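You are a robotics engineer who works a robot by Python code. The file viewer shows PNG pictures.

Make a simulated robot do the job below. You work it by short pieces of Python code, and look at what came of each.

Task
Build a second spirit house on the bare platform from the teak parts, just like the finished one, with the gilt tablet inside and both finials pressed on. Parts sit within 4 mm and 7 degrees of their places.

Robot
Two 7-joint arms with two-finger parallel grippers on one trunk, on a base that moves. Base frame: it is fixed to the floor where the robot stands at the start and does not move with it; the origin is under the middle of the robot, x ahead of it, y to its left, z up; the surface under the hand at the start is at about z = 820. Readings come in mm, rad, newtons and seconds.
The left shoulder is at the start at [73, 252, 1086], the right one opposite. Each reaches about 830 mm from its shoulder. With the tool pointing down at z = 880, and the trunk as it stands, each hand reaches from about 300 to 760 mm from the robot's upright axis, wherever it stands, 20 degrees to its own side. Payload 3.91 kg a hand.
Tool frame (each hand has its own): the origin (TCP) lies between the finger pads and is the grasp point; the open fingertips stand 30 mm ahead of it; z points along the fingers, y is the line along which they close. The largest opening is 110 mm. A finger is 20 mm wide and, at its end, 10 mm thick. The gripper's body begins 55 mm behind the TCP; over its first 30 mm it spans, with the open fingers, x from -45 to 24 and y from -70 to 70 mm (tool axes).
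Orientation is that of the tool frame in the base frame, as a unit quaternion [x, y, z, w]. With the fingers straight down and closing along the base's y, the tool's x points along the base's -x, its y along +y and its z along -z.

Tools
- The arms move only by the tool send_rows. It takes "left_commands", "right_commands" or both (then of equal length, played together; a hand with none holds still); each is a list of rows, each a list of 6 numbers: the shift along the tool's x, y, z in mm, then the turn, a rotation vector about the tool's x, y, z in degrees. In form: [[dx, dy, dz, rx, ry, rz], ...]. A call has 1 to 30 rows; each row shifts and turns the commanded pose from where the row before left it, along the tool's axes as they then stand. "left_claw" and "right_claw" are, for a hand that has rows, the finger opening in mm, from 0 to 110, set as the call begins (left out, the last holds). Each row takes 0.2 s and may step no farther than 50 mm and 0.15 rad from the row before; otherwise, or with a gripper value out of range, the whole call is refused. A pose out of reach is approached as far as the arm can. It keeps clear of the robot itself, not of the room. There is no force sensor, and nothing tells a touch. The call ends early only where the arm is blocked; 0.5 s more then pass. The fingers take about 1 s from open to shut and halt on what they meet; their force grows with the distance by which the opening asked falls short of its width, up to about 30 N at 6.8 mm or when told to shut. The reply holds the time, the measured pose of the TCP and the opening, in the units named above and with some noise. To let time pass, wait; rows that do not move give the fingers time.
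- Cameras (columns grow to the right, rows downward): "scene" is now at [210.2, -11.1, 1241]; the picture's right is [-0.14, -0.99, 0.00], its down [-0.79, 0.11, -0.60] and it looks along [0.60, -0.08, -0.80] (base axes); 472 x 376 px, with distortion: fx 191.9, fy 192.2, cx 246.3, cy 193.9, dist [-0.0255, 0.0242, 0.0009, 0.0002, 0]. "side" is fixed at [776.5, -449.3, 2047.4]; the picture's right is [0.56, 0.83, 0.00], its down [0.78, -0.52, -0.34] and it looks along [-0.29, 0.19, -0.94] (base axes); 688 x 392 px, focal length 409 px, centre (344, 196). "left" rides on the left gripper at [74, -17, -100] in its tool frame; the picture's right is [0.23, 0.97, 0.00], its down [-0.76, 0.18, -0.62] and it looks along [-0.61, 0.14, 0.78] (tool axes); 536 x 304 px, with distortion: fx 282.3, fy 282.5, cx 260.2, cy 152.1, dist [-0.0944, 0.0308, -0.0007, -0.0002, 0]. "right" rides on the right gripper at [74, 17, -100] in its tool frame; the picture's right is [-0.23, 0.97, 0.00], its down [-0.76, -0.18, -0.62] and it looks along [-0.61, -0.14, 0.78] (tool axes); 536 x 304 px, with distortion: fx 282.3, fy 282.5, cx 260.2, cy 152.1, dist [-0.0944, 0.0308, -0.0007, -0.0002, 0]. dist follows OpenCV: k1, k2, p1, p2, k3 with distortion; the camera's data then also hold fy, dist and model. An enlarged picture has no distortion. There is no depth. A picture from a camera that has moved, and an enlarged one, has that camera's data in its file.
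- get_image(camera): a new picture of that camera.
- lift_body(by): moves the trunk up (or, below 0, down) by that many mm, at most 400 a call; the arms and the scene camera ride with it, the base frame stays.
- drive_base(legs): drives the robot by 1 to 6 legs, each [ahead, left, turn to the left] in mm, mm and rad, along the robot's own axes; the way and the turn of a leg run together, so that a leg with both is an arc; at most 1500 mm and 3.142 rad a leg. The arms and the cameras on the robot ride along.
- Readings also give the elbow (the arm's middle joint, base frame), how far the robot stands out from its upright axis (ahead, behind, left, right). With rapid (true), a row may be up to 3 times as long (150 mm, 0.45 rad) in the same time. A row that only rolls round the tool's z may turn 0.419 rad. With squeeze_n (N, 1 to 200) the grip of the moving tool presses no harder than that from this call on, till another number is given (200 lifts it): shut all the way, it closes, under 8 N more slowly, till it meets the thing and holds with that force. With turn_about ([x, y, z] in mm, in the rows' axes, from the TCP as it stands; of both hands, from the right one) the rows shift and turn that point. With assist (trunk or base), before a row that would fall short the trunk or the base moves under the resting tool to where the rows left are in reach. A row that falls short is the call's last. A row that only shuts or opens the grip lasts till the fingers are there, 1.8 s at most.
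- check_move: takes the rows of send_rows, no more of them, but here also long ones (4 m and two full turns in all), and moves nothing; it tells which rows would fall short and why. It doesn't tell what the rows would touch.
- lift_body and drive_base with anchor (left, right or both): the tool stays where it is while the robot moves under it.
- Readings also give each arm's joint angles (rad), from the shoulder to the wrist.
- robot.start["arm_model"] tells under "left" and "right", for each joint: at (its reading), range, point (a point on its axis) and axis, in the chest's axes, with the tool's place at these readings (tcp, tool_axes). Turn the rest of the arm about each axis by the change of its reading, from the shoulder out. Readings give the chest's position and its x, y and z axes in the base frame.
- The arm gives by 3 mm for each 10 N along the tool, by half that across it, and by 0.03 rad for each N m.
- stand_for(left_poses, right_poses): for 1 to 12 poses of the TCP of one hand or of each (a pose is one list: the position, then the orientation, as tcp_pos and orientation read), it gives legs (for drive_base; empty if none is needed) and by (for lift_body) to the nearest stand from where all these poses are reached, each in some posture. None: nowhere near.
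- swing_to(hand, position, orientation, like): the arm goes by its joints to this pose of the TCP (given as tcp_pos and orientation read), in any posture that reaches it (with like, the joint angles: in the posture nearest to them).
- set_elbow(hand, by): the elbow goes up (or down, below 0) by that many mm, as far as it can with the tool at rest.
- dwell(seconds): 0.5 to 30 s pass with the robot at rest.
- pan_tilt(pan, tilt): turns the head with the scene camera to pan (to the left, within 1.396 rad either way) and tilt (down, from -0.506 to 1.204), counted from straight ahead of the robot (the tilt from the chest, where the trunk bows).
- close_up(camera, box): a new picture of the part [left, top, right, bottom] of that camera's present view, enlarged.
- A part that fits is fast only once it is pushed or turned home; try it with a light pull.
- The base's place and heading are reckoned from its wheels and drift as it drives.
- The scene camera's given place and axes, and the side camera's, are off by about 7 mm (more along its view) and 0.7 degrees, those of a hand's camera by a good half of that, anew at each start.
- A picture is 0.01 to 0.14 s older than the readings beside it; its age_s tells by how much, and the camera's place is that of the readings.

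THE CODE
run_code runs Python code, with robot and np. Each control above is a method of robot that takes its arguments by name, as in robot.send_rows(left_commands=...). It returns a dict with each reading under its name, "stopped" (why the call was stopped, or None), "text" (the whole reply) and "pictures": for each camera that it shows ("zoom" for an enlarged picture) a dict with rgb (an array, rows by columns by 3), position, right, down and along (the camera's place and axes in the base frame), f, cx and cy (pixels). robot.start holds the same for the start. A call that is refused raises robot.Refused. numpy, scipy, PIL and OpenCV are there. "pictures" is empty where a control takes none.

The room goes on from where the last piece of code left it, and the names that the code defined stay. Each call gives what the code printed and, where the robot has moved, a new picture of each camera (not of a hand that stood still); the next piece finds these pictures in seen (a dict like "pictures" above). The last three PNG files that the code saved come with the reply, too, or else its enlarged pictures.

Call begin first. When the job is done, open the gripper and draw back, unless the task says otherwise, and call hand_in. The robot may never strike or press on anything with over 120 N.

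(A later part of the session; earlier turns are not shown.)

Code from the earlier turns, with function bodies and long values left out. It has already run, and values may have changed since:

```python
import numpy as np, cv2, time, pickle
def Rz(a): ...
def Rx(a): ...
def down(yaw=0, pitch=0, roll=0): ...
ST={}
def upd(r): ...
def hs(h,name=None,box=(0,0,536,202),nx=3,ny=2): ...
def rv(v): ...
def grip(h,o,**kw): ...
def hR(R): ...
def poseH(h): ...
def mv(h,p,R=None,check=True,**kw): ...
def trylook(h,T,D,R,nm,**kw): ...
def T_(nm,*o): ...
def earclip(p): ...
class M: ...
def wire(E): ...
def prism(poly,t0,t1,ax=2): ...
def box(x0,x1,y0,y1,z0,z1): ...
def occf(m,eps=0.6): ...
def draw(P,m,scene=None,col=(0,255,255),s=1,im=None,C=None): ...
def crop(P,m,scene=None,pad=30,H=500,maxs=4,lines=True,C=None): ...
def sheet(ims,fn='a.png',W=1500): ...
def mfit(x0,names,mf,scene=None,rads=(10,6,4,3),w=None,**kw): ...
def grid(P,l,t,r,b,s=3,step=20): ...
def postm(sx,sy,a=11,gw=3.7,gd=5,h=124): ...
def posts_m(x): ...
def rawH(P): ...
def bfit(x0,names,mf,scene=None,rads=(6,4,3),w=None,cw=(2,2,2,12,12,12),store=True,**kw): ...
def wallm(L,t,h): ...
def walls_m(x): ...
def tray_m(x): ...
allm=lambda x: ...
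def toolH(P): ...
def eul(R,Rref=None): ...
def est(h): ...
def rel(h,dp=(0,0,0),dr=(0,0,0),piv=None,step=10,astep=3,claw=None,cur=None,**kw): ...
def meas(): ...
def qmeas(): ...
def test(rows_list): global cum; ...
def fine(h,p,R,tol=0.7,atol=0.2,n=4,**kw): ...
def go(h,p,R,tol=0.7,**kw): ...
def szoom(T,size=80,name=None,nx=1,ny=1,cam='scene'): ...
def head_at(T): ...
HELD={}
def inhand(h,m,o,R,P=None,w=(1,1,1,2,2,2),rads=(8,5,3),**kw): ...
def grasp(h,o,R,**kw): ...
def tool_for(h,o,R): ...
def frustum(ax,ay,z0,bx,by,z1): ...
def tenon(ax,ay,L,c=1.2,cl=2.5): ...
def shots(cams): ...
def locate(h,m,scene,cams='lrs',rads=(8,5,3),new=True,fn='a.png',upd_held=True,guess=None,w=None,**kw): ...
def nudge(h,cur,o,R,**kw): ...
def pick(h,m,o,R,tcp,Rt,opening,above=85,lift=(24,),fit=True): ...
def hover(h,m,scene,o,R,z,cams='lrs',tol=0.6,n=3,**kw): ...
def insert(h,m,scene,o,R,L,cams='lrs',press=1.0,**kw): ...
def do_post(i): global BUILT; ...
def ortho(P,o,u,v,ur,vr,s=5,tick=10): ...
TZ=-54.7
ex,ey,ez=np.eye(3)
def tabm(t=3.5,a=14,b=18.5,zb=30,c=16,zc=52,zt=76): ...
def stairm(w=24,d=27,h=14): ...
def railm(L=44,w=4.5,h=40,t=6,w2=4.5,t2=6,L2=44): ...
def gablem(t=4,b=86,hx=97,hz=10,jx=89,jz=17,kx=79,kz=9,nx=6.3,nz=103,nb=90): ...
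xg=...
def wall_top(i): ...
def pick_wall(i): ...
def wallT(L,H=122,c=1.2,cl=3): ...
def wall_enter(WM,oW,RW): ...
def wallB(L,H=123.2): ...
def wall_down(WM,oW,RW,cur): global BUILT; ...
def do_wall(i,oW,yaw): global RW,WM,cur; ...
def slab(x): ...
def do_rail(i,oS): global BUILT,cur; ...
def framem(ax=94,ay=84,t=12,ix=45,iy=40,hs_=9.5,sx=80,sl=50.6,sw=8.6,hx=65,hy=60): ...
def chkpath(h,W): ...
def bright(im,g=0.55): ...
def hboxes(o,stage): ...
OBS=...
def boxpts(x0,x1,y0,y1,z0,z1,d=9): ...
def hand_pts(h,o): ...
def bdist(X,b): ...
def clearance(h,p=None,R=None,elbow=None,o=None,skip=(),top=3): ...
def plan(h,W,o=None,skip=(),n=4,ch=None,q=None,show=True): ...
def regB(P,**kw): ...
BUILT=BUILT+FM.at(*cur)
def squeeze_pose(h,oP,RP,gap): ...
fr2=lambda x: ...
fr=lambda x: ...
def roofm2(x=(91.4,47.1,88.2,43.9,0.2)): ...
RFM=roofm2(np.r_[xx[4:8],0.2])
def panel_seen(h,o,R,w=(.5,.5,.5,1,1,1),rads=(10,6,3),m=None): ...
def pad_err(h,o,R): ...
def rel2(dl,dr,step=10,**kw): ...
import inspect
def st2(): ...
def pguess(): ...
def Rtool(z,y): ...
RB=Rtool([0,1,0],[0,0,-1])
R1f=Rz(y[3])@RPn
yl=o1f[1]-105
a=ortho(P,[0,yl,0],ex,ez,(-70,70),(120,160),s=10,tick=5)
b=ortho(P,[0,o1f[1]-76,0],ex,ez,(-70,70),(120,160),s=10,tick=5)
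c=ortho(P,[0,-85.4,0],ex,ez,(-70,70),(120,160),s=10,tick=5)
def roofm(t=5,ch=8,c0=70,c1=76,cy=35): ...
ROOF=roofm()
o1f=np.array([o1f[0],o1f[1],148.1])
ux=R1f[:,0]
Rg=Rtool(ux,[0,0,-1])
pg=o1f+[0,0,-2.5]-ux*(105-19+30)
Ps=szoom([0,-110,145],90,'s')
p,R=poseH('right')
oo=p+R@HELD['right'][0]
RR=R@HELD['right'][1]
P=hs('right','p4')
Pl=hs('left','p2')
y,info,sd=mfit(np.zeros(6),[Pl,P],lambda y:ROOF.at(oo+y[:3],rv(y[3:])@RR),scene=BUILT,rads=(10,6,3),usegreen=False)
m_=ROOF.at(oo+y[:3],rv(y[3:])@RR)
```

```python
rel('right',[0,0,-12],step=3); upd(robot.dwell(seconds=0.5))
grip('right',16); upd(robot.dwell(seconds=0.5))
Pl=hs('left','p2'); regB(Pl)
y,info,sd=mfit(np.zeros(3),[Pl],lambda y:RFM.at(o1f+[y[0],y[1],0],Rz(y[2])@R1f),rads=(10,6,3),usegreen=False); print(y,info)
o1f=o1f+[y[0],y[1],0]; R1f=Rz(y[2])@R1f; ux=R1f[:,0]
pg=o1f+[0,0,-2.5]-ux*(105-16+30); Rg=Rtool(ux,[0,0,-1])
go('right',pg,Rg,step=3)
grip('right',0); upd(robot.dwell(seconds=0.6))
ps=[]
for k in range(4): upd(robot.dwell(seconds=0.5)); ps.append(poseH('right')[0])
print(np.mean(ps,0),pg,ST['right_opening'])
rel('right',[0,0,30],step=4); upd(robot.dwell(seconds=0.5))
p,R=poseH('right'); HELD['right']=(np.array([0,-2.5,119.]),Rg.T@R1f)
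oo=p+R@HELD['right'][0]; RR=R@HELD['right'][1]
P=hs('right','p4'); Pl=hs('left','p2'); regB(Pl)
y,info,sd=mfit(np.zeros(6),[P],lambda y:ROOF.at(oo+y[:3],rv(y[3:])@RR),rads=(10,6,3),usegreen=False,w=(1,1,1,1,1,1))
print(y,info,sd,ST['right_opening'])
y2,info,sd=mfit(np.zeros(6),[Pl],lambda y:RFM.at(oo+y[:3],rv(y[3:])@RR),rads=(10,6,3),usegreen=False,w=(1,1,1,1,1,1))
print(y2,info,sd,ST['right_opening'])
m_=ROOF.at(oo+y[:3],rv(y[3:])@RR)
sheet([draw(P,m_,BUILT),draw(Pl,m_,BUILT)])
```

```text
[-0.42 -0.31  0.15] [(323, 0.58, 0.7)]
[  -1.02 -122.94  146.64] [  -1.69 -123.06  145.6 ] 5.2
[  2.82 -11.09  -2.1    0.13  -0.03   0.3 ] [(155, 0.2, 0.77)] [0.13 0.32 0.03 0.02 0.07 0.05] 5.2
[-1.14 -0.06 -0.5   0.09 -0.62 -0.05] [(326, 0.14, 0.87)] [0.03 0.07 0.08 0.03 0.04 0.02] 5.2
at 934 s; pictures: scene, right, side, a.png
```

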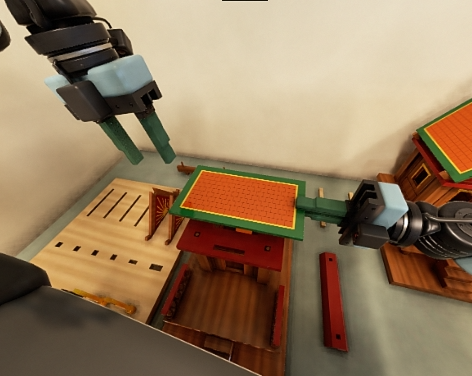

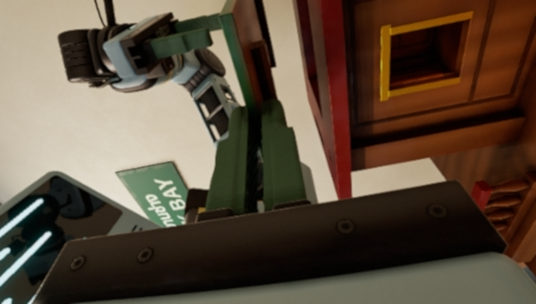

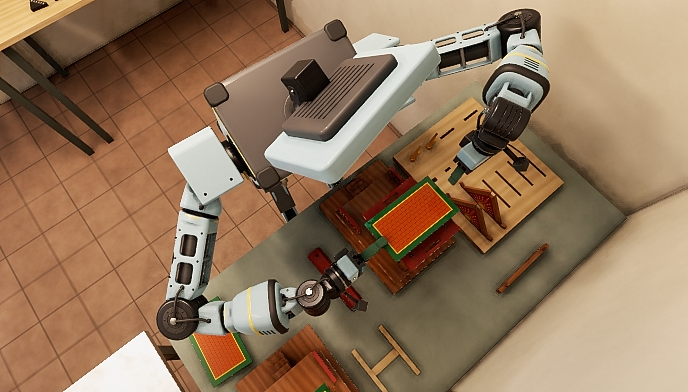

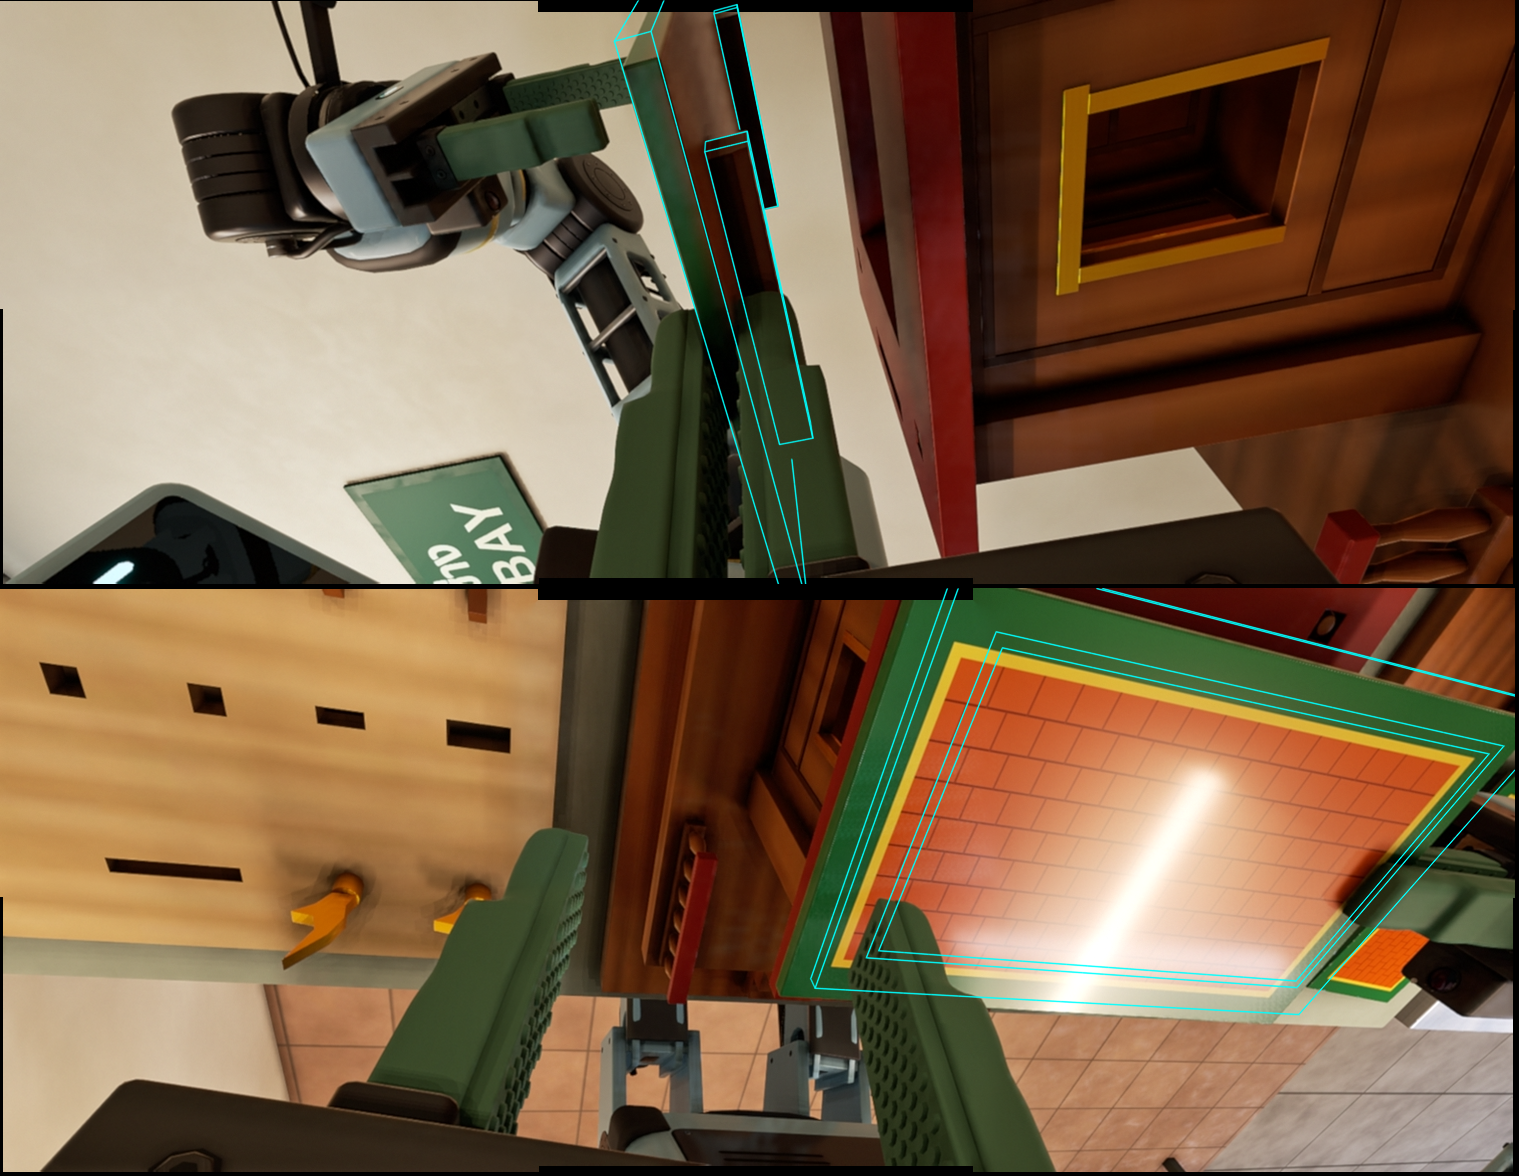

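```python
def held_pose(h):
    p,R=poseH(h); return p+R@HELD[h][0],R@HELD[h][1]
def boxdist(q,b):
    lo=np.array(b)[[0,2,4]]; hi=np.array(b)[[1,3,5]]
    return np.linalg.norm(np.maximum(0,np.maximum(lo-q,q-hi)),axis=-1)
PP=np.array([[x,y,z] for x in np.linspace(-105,105,15) for y in np.linspace(-60,60,9) for z in (0,-13)])
from scipy.spatial.transform import Rotation as Rot, Slerp
def load_clear(h,W,pts=PP,n=8,skip=()):
    p0,R0=poseH(h)
    for p1,R1 in W:
        best=(1e9,None); sl=Slerp([0,1],Rot.from_matrix([R0,R1]))
        for t in np.linspace(0,1,n+1)[1:]:
            p=p0+(np.array(p1)-p0)*t; R=sl(t).as_matrix()
            q=(pts@HELD[h][1].T+HELD[h][0])@R.T+p
            for k,bs in OBS.items():
                if k in skip: continue
                for b in bs:
                    d=boxdist(q,b).min()
                    if d<best[0]: best=(round(float(d)),k,round(t,2))
        print('  load',np.array(p1),best); p0,R0=np.array(p1,float),R1
print({k:v for k,v in OBS.items() if k!='mine'})
W=[(np.array([-30,-200,250.]),Rg),(np.array([-70,-280,260.]),Rx(-35)@RB),(np.array([-100,-340,240.]),down(180-360))]
print(down(-180))
plan('right',W); print(chkpath('right',W)); load_clear('right',W)
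sheet([Pl['rgb']],W=500)
```

```text
{'fin': [array([  12. ,  362. , -613.5, -363.5,  -74. ,  -56. ]), array([  22. ,  347. , -598.5, -378.5,  -56. ,    0. ]), array([  82. ,  172. , -396.5, -386.5,    0. ,   41. ]), array([  82. ,  172. , -590.5, -580.5,    0. ,   41. ]), array([ 181. ,  333. , -559.5, -417.5,    0. ,  136. ]), array([ 163. ,  351. , -573.5, -403.5,  125. ,  135. ]), array([ 151. ,  363. , -586.5, -390.5,  135. ,  155. ]), array([ 151. ,  363. , -566.5, -410.5,  155. ,  175. ]), array([ 151. ,  363. , -552.5, -424.5,  175. ,  195. ]), array([ 151. ,  363. , -538.5, -438.5,  195. ,  215. ]), array([ 151. ,  363. , -524.5, -452.5,  215. ,  235. ]), array([ 151. ,  363. , -511.5, -465.5,  235. ,  255. ]), array([ 167. ,  347. , -493.5, -483.5,  255. ,  268. ]), array([ 145. ,  185. , -496.5, -480.5,  255. ,  335. ]), array([ 329. ,  369. , -496.5, -480.5,  255. ,  335. ])], 'table': [array([-274.,  390., -690.,  610., -100.,  -74.]), array([ -240.,   400., -2000.,  -720.,  -100.,   -60.]), array([ -100.,   400., -2000.,  -800.,  -100.,   200.])], 'wall': [array([  392.,   600., -2000.,   700.,  -900.,  2000.]), array([-2000.,   600.,   620.,   800.,  -900.,  2000.])], 'tray': [array([-222.,  188.,  163.,  525.,  -74.,  -55.])], 'gables': [array([-22., 175., 199., 268., -55.,  56.])], 'finials': [array([-180., -163.,  195.,  300.,  -55.,   25.])], 'beam': [array([285., 315., 125., 340., -74., -30.])], 'stand': [array([ 150.,  302., -320., -205.,  -74.,  -65.])]}
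[[ 1.  0.  0.]
 [ 0. -1.  0.]
 [ 0.  0. -1.]]
[ -30. -200.  250.] ikerr 0.0 q [ 1.59  1.08 -1.09  2.2  -0.39  0.62  0.35] [(54, 'finger', 'mine'), (111, 'body', 'mine'), (114, 'camera', 'fin')]
[ -70. -280.  260.] ikerr 0.0 q [ 2.    1.26 -1.16  2.22 -0.72  1.13  0.86] [(120, 'camera', 'fin'), (143, 'wrist', 'fin'), (147, 'finger', 'mine')]
[-100. -340.  240.] ikerr 0.0 q [ 2.35  1.01 -1.3   2.28 -1.05  1.86  1.27] [(139, 'camera', 'fin'), (172, 'forearm', 'table'), (181, 'wrist', 'fin')]
every row is in reach
  load [ -30. -200.  250.] (38, 'mine', np.float64(0.12))
  load [ -70. -280.  260.] (1, 'mine', np.float64(0.88))
  load [-100. -340.  240.] (37, 'mine', np.float64(0.12))
at 934 s; pictures: scene, side, a.png
```

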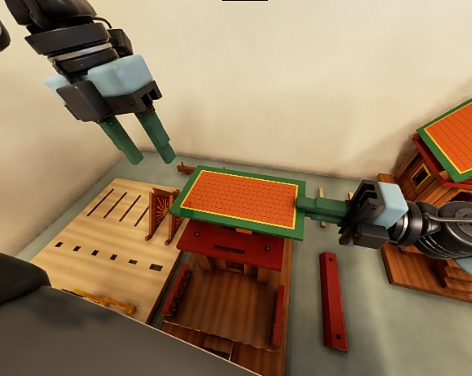

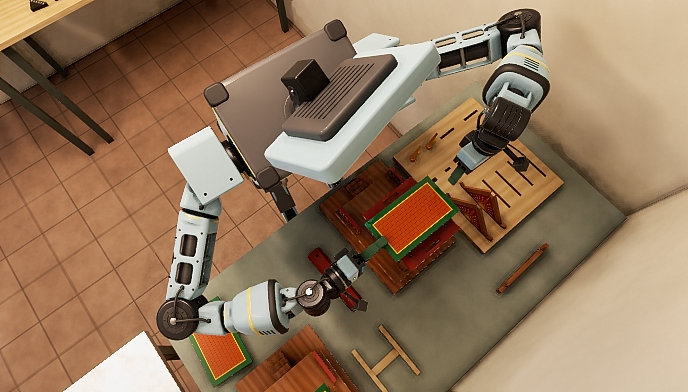

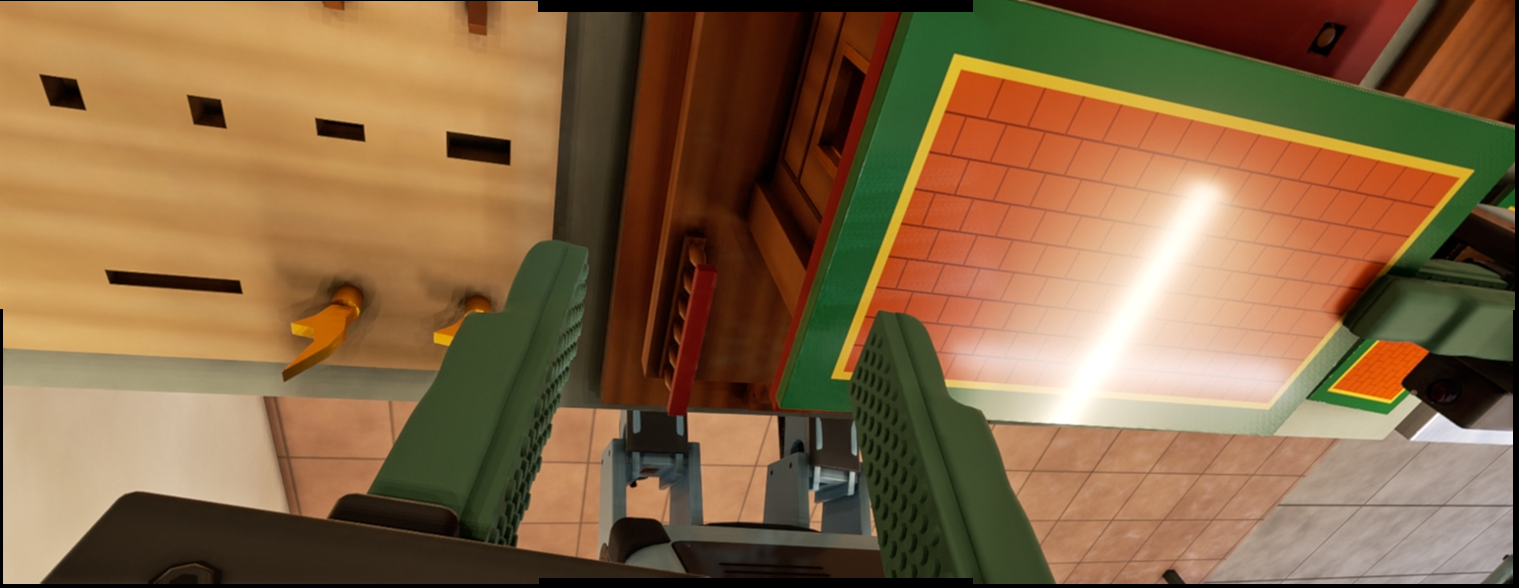

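```python
def load_clear(h,W,pts=PP,n=8,skip=()):
    p0,R0=poseH(h); out=[]
    for p1,R1 in W:
        best=(1e9,None); sl=Slerp([0,1],Rot.from_matrix([R0,R1]))
        for t in np.linspace(0,1,n+1)[1:]:
            p=p0+(np.array(p1)-p0)*t; R=sl(t).as_matrix()
            q=(pts@HELD[h][1].T+HELD[h][0])@R.T+p
            for k,bs in OBS.items():
                if k in skip: continue
                for b in bs:
                    d=boxdist(q,b).min()
                    if d<best[0]: best=(round(float(d)),k,round(float(t),2))
        print('  load',np.array(p1),best); p0,R0=np.array(p1,float),R1; out.append(best[0])
    return min(out)
W=[(np.array([-30,-220,250.]),Rg),(np.array([-50,-320,290.]),Rx(-15)@RB),(np.array([-80,-340,280.]),Rx(-55)@RB),(np.array([-100,-340,240.]),down(-180))]
plan('right',W); c=chkpath('right',W); print(c); m=load_clear('right',W)
assert m>30 and 'every row' in str(c)
for p_,R_ in W: mv('right',p_,R_,step=15,astep=4); print(clearance('right'))
P=hs('right','p5')
sheet([draw(P,ROOF.at(*held_pose('right')))])
```

```text
[ -30. -220.  250.] ikerr 0.0 q [ 1.56  1.13 -1.05  2.19 -0.34  0.68  0.31] [(56, 'finger', 'mine'), (104, 'camera', 'fin'), (116, 'body', 'mine')]
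[ -50. -320.  290.] ikerr 0.0 q [ 1.75  1.35 -1.    2.08 -0.39  1.08  0.51] [(95, 'camera', 'fin'), (130, 'wrist', 'fin'), (147, 'body', 'fin')]
[ -80. -340.  280.] ikerr 0.0 q [ 2.08  1.22 -1.03  2.13 -0.83  1.56  1.  ] [(101, 'camera', 'fin'), (147, 'wrist', 'fin'), (157, 'body', 'fin')]
[-100. -340.  240.] ikerr 0.0 q [ 2.25  0.99 -1.18  2.28 -1.07  1.91  1.3 ] [(139, 'camera', 'fin'), (171, 'forearm', 'table'), (191, 'body', 'fin')]
every row is in reach
  load [ -30. -220.  250.] (38, 'mine', 0.12)
  load [ -50. -320.  290.] (89, 'mine', 0.88)
  load [ -80. -340.  280.] (62, 'mine', 0.38)
  load [-100. -340.  240.] (70, 'fin', 1.0)
[(106, 'camera', 'fin'), (134, 'wrist', 'fin'), (146, 'finger', 'mine')]
[(94, 'camera', 'fin'), (136, 'wrist', 'fin'), (148, 'body', 'fin')]
[(129, 'camera', 'fin'), (175, 'forearm', 'table'), (183, 'body', 'fin')]
[(173, 'camera', 'fin'), (178, 'forearm', 'table'), (220, 'body', 'fin')]
at 943 s; pictures: scene, right, side, a.png
```

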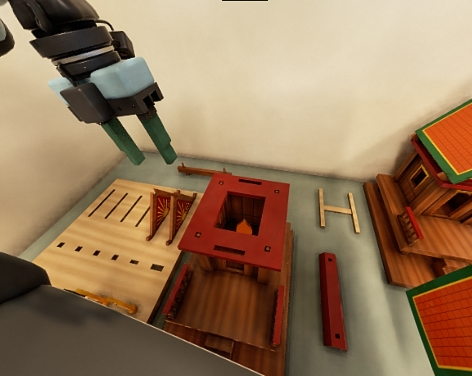

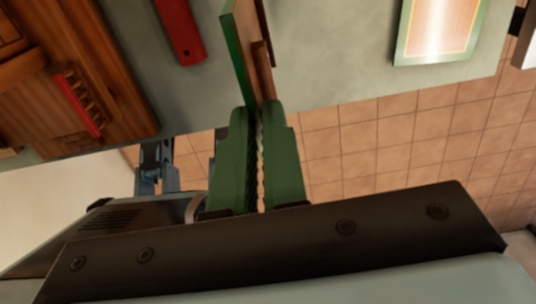

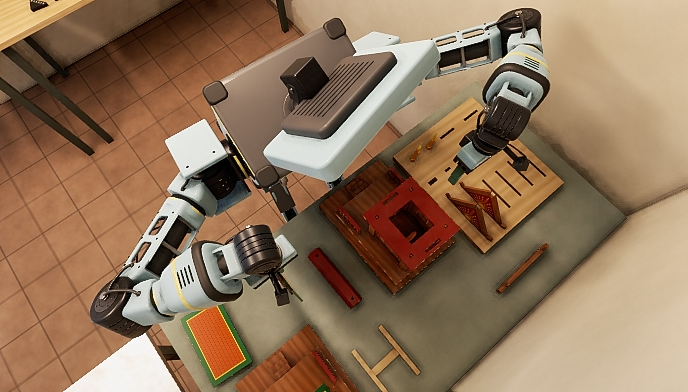

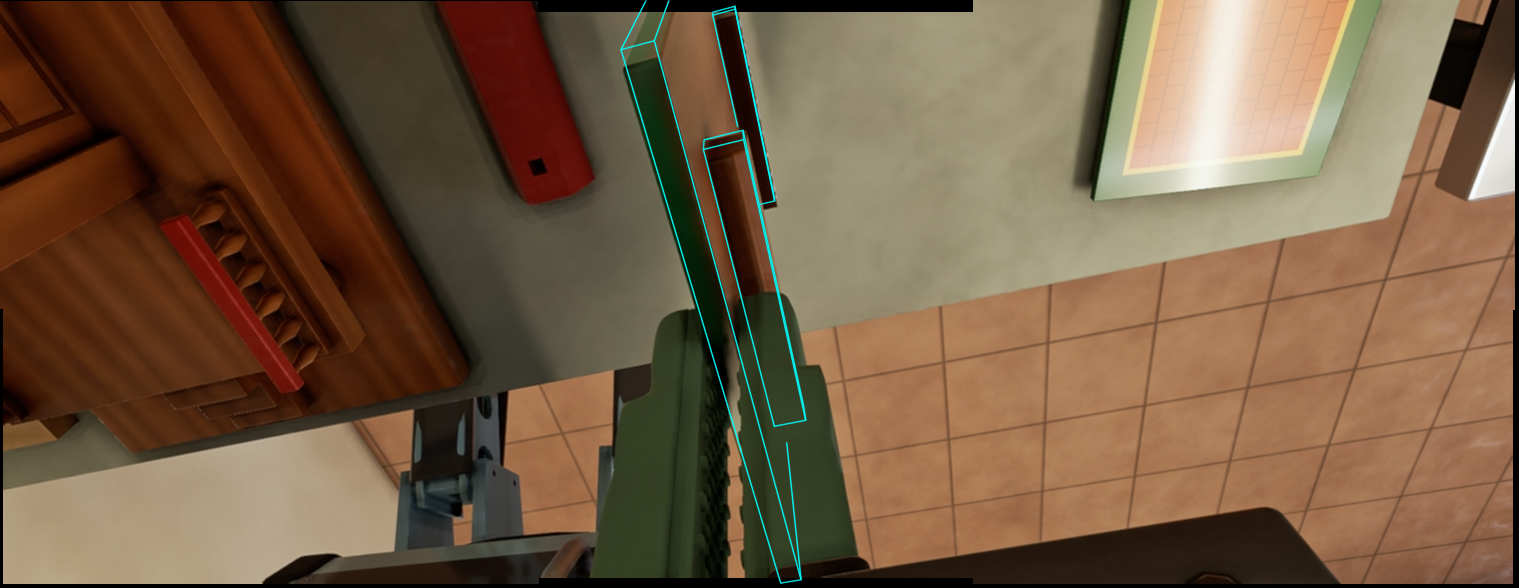

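```python
import dis, io
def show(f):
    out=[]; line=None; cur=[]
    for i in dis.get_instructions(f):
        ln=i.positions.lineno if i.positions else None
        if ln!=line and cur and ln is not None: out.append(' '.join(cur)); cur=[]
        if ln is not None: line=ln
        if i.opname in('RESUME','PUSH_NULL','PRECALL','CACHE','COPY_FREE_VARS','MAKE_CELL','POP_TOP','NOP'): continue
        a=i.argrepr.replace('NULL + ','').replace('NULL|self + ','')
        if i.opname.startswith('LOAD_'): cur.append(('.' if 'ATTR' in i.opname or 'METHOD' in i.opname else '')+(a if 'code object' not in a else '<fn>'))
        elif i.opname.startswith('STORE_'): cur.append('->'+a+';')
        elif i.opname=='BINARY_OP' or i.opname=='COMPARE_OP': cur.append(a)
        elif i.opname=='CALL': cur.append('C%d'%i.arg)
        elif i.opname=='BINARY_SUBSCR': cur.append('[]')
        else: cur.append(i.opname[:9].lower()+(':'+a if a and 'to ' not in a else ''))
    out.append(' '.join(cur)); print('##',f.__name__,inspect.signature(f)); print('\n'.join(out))
for f in [pick,grasp,tool_for,locate,nudge,hover,insert,bfit,go,fine]: show(f)
print(xg)
sheet([Pl['rgb']],W=300)
```

```text
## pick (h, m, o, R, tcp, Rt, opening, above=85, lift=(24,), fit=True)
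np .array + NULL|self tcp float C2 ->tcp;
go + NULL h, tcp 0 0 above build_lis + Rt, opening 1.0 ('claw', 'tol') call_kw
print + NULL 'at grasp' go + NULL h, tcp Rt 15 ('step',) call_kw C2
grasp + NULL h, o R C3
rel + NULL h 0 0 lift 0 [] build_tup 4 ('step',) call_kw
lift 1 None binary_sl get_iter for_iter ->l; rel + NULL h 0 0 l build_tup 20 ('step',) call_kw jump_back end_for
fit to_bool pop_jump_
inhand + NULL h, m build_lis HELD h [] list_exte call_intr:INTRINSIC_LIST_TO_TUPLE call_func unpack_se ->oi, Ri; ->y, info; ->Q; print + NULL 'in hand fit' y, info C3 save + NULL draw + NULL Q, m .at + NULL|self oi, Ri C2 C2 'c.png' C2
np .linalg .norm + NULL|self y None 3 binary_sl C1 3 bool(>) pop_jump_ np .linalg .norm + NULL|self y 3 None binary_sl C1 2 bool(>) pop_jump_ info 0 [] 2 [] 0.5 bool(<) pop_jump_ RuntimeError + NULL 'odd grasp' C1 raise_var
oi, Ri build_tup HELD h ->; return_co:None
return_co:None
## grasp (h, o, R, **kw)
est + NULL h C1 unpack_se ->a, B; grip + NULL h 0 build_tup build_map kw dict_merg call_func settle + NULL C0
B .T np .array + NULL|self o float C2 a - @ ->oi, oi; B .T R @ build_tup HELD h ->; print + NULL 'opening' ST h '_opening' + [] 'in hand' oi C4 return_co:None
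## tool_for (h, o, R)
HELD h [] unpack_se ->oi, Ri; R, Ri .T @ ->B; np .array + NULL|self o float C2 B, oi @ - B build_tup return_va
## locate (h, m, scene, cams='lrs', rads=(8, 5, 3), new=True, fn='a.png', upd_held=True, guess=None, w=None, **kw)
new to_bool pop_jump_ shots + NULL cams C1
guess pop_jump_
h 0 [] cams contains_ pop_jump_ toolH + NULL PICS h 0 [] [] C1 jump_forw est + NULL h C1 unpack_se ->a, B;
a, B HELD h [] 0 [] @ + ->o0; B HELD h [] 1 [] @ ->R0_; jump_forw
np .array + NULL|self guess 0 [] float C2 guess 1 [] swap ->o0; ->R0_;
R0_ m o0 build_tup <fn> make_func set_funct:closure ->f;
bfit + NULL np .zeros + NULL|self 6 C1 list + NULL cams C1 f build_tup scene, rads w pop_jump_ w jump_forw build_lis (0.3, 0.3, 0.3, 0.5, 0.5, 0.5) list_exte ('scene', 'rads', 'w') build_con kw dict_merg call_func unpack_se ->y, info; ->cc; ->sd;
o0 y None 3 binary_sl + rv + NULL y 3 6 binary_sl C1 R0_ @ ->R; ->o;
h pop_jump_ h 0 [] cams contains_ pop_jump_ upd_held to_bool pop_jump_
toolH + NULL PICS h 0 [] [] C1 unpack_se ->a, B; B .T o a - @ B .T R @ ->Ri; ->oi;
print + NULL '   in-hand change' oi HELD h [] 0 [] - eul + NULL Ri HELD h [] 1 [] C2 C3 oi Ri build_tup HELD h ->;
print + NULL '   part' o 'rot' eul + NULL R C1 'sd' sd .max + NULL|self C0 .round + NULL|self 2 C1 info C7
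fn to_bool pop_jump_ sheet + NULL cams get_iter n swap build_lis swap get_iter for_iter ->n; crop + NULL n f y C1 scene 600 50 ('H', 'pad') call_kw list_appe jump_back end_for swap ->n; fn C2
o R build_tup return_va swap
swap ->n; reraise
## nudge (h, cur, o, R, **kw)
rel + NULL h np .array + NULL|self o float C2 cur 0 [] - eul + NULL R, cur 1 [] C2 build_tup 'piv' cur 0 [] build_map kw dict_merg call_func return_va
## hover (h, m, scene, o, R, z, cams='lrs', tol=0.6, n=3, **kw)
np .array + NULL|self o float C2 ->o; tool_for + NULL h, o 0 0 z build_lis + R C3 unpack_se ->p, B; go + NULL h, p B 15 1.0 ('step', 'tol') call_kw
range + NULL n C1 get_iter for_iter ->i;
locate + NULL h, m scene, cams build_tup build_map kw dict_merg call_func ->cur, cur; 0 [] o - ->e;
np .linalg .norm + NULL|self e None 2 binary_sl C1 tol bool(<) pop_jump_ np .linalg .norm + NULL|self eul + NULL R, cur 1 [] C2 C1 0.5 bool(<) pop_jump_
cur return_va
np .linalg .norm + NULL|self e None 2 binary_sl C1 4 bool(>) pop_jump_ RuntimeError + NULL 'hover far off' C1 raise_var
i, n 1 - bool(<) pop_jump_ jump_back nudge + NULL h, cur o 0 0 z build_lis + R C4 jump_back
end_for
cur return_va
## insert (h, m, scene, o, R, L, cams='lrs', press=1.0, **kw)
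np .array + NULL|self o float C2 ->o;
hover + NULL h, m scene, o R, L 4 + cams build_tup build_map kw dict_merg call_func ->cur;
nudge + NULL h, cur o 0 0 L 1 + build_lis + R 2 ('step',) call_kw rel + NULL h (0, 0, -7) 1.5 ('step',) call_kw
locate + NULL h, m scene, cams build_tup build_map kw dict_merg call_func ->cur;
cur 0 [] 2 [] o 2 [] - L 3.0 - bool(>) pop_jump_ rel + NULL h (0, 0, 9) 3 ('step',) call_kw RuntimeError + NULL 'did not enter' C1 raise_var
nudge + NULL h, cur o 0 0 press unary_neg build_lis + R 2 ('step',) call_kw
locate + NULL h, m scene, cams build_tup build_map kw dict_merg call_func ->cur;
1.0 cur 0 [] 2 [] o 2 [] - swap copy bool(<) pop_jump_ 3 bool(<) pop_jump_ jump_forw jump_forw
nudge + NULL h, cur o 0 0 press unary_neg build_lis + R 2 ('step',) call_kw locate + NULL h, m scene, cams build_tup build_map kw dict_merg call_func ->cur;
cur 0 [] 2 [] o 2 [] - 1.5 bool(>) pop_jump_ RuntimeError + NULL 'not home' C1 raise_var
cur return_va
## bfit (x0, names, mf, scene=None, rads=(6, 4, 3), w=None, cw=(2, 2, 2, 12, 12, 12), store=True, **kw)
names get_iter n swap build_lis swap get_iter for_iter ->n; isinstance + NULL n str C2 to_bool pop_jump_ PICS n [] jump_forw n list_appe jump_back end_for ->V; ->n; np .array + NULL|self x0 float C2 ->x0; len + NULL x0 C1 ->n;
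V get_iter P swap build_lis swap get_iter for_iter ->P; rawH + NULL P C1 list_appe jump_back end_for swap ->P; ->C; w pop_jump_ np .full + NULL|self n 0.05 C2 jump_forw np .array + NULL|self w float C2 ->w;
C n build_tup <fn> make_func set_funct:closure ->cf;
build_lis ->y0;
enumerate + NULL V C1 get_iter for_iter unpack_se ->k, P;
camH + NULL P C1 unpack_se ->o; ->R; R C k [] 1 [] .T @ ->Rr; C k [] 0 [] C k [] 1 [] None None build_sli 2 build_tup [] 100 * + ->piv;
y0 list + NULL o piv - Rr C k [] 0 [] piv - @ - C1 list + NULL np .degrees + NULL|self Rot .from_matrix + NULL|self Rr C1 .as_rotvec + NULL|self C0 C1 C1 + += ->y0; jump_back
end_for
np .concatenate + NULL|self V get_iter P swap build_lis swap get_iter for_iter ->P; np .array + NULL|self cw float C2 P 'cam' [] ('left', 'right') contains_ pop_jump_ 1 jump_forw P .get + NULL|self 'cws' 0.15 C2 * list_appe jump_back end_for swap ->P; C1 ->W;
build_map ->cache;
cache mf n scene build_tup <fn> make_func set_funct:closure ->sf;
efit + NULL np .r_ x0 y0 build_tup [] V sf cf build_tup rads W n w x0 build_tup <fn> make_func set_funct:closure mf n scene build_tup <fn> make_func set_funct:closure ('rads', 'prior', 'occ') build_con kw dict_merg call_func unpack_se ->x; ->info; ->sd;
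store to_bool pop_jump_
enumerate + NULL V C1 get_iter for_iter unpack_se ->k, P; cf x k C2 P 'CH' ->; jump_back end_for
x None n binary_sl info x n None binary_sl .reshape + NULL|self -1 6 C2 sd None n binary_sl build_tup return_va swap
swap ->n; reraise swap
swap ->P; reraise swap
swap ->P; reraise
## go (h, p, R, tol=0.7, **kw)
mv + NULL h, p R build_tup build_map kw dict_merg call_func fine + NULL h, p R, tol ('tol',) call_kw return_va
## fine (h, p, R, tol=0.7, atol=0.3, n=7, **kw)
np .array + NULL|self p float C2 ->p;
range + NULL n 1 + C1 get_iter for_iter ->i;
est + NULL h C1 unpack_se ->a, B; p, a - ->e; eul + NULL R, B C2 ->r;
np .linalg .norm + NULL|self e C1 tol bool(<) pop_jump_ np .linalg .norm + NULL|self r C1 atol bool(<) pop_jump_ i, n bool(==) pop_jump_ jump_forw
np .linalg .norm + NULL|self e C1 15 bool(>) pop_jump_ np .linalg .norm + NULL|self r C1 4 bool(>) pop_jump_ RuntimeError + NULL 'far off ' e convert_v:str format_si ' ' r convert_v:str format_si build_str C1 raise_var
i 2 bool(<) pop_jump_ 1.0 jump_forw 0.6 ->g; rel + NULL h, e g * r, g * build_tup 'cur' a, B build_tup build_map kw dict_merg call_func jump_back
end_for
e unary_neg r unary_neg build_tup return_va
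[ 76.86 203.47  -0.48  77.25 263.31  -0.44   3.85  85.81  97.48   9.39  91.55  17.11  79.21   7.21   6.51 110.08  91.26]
at 943 s; pictures: a.png
```

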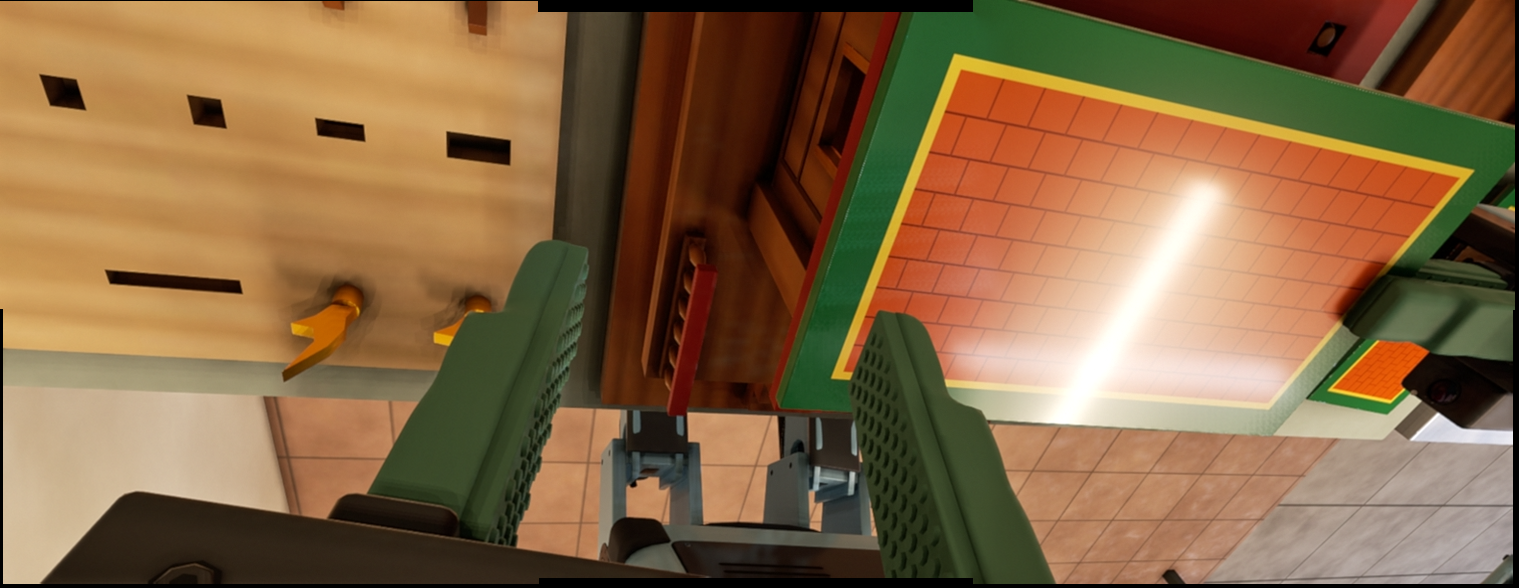

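```python
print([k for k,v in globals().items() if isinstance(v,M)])
Pl=hs('left','g0'); regB(Pl)
GM=gablem(*xg[6:]); print(len(GM.E), np.array(GM.E).reshape(-1,3).min(0),np.array(GM.E).reshape(-1,3).max(0))
G1=(np.array([76.86,203.47,TZ]),Rz(-0.46)); G2=(np.array([77.25,263.31,TZ]),Rz(-0.46))
Rt=down(180-0.46)
W=[(G1[0]+[0,0,80+85],Rt),(G1[0]+[0,0,80],Rt)]
plan('left',W,o=34); print(chkpath('left',W))
go('left',*W[0],claw=34,tol=1.0)
P=hs('left','g1')
y,info,sd=mfit(np.zeros(4),[P],lambda y:GM.at(G1[0]+y[:3],Rz(y[3])@G1[1])+GM.at(G2[0]+y[:3],Rz(y[3])@G2[1]),rads=(8,5,3),w=(.3,.3,1,1))
print(y,info,sd)
sheet([draw(Pl,BUILT),draw(P,GM.at(G1[0]+y[:3],Rz(y[3])@G1[1])+GM.at(G2[0]+y[:3],Rz(y[3])@G2[1]))])
```

```text
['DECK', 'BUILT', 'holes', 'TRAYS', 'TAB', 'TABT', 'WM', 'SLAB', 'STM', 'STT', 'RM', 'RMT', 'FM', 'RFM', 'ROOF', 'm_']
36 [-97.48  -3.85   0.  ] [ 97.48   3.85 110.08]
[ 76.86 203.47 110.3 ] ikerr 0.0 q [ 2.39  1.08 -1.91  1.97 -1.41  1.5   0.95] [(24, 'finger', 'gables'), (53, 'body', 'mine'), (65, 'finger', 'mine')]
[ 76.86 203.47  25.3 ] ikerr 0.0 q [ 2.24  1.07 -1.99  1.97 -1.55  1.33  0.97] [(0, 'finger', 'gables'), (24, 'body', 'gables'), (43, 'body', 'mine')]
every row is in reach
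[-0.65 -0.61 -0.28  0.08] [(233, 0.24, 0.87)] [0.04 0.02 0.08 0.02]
at 947 s; pictures: scene, left, side, a.png
```

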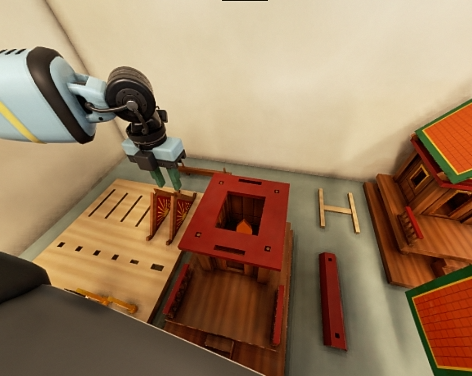

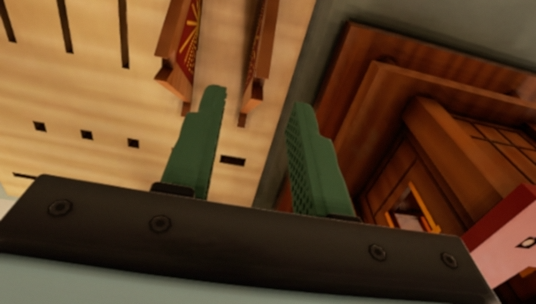

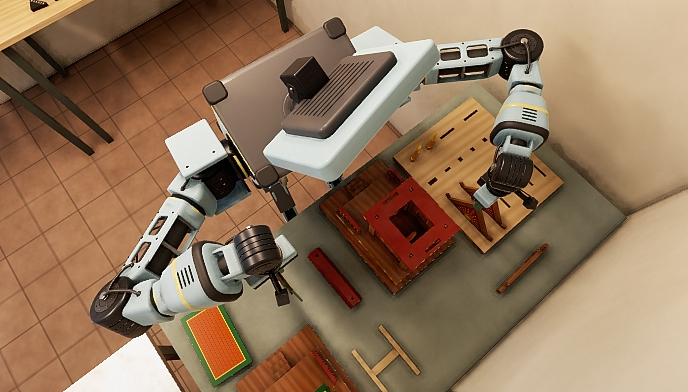

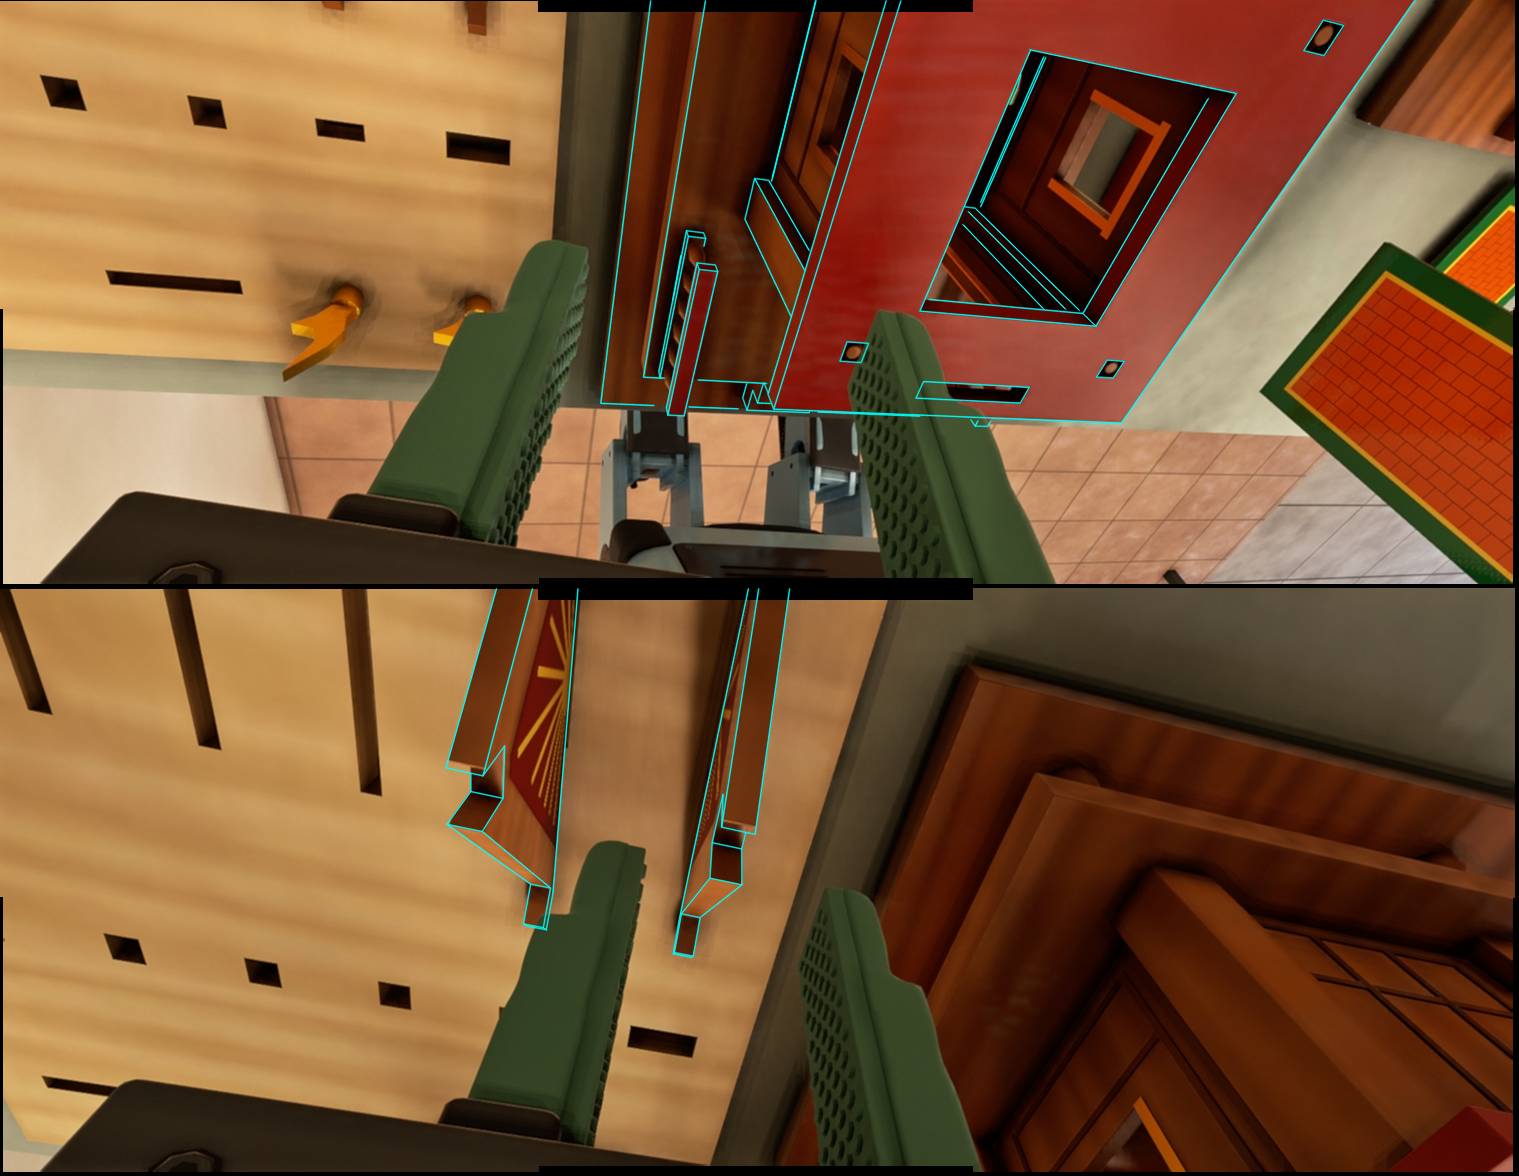

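```python
o=G1[0]+[y[0],y[1],0]; R=Rz(y[3])@G1[1]
G2=(G2[0]+[y[0],y[1],0],Rz(y[3])@G2[1])
GMT=GM+tenon(25,3.85,15)
print(np.array(tenon(25,3.85,15).E).reshape(-1,3).min(0))
pick('left',GM,o,R,o+[0,0,80],down(180+eul(R)[2]),34,lift=(24,40),fit=False)
P=hs('left','g2'); Ps=szoom(o+[0,0,110],200,'s',2,2)
m_=GMT.at(*held_pose('left'))
sheet([draw(P,m_),draw(Ps,m_)])
```

```text
[-25.    -3.85 -15.  ]
at grasp (array([0.2 , 0.26, 0.22]), array([-0.16, -0.14, -0.01]))
opening 7.9 in hand [-0.39  0.05 80.22]
at 956 s; pictures: scene, left, side, a.png
```

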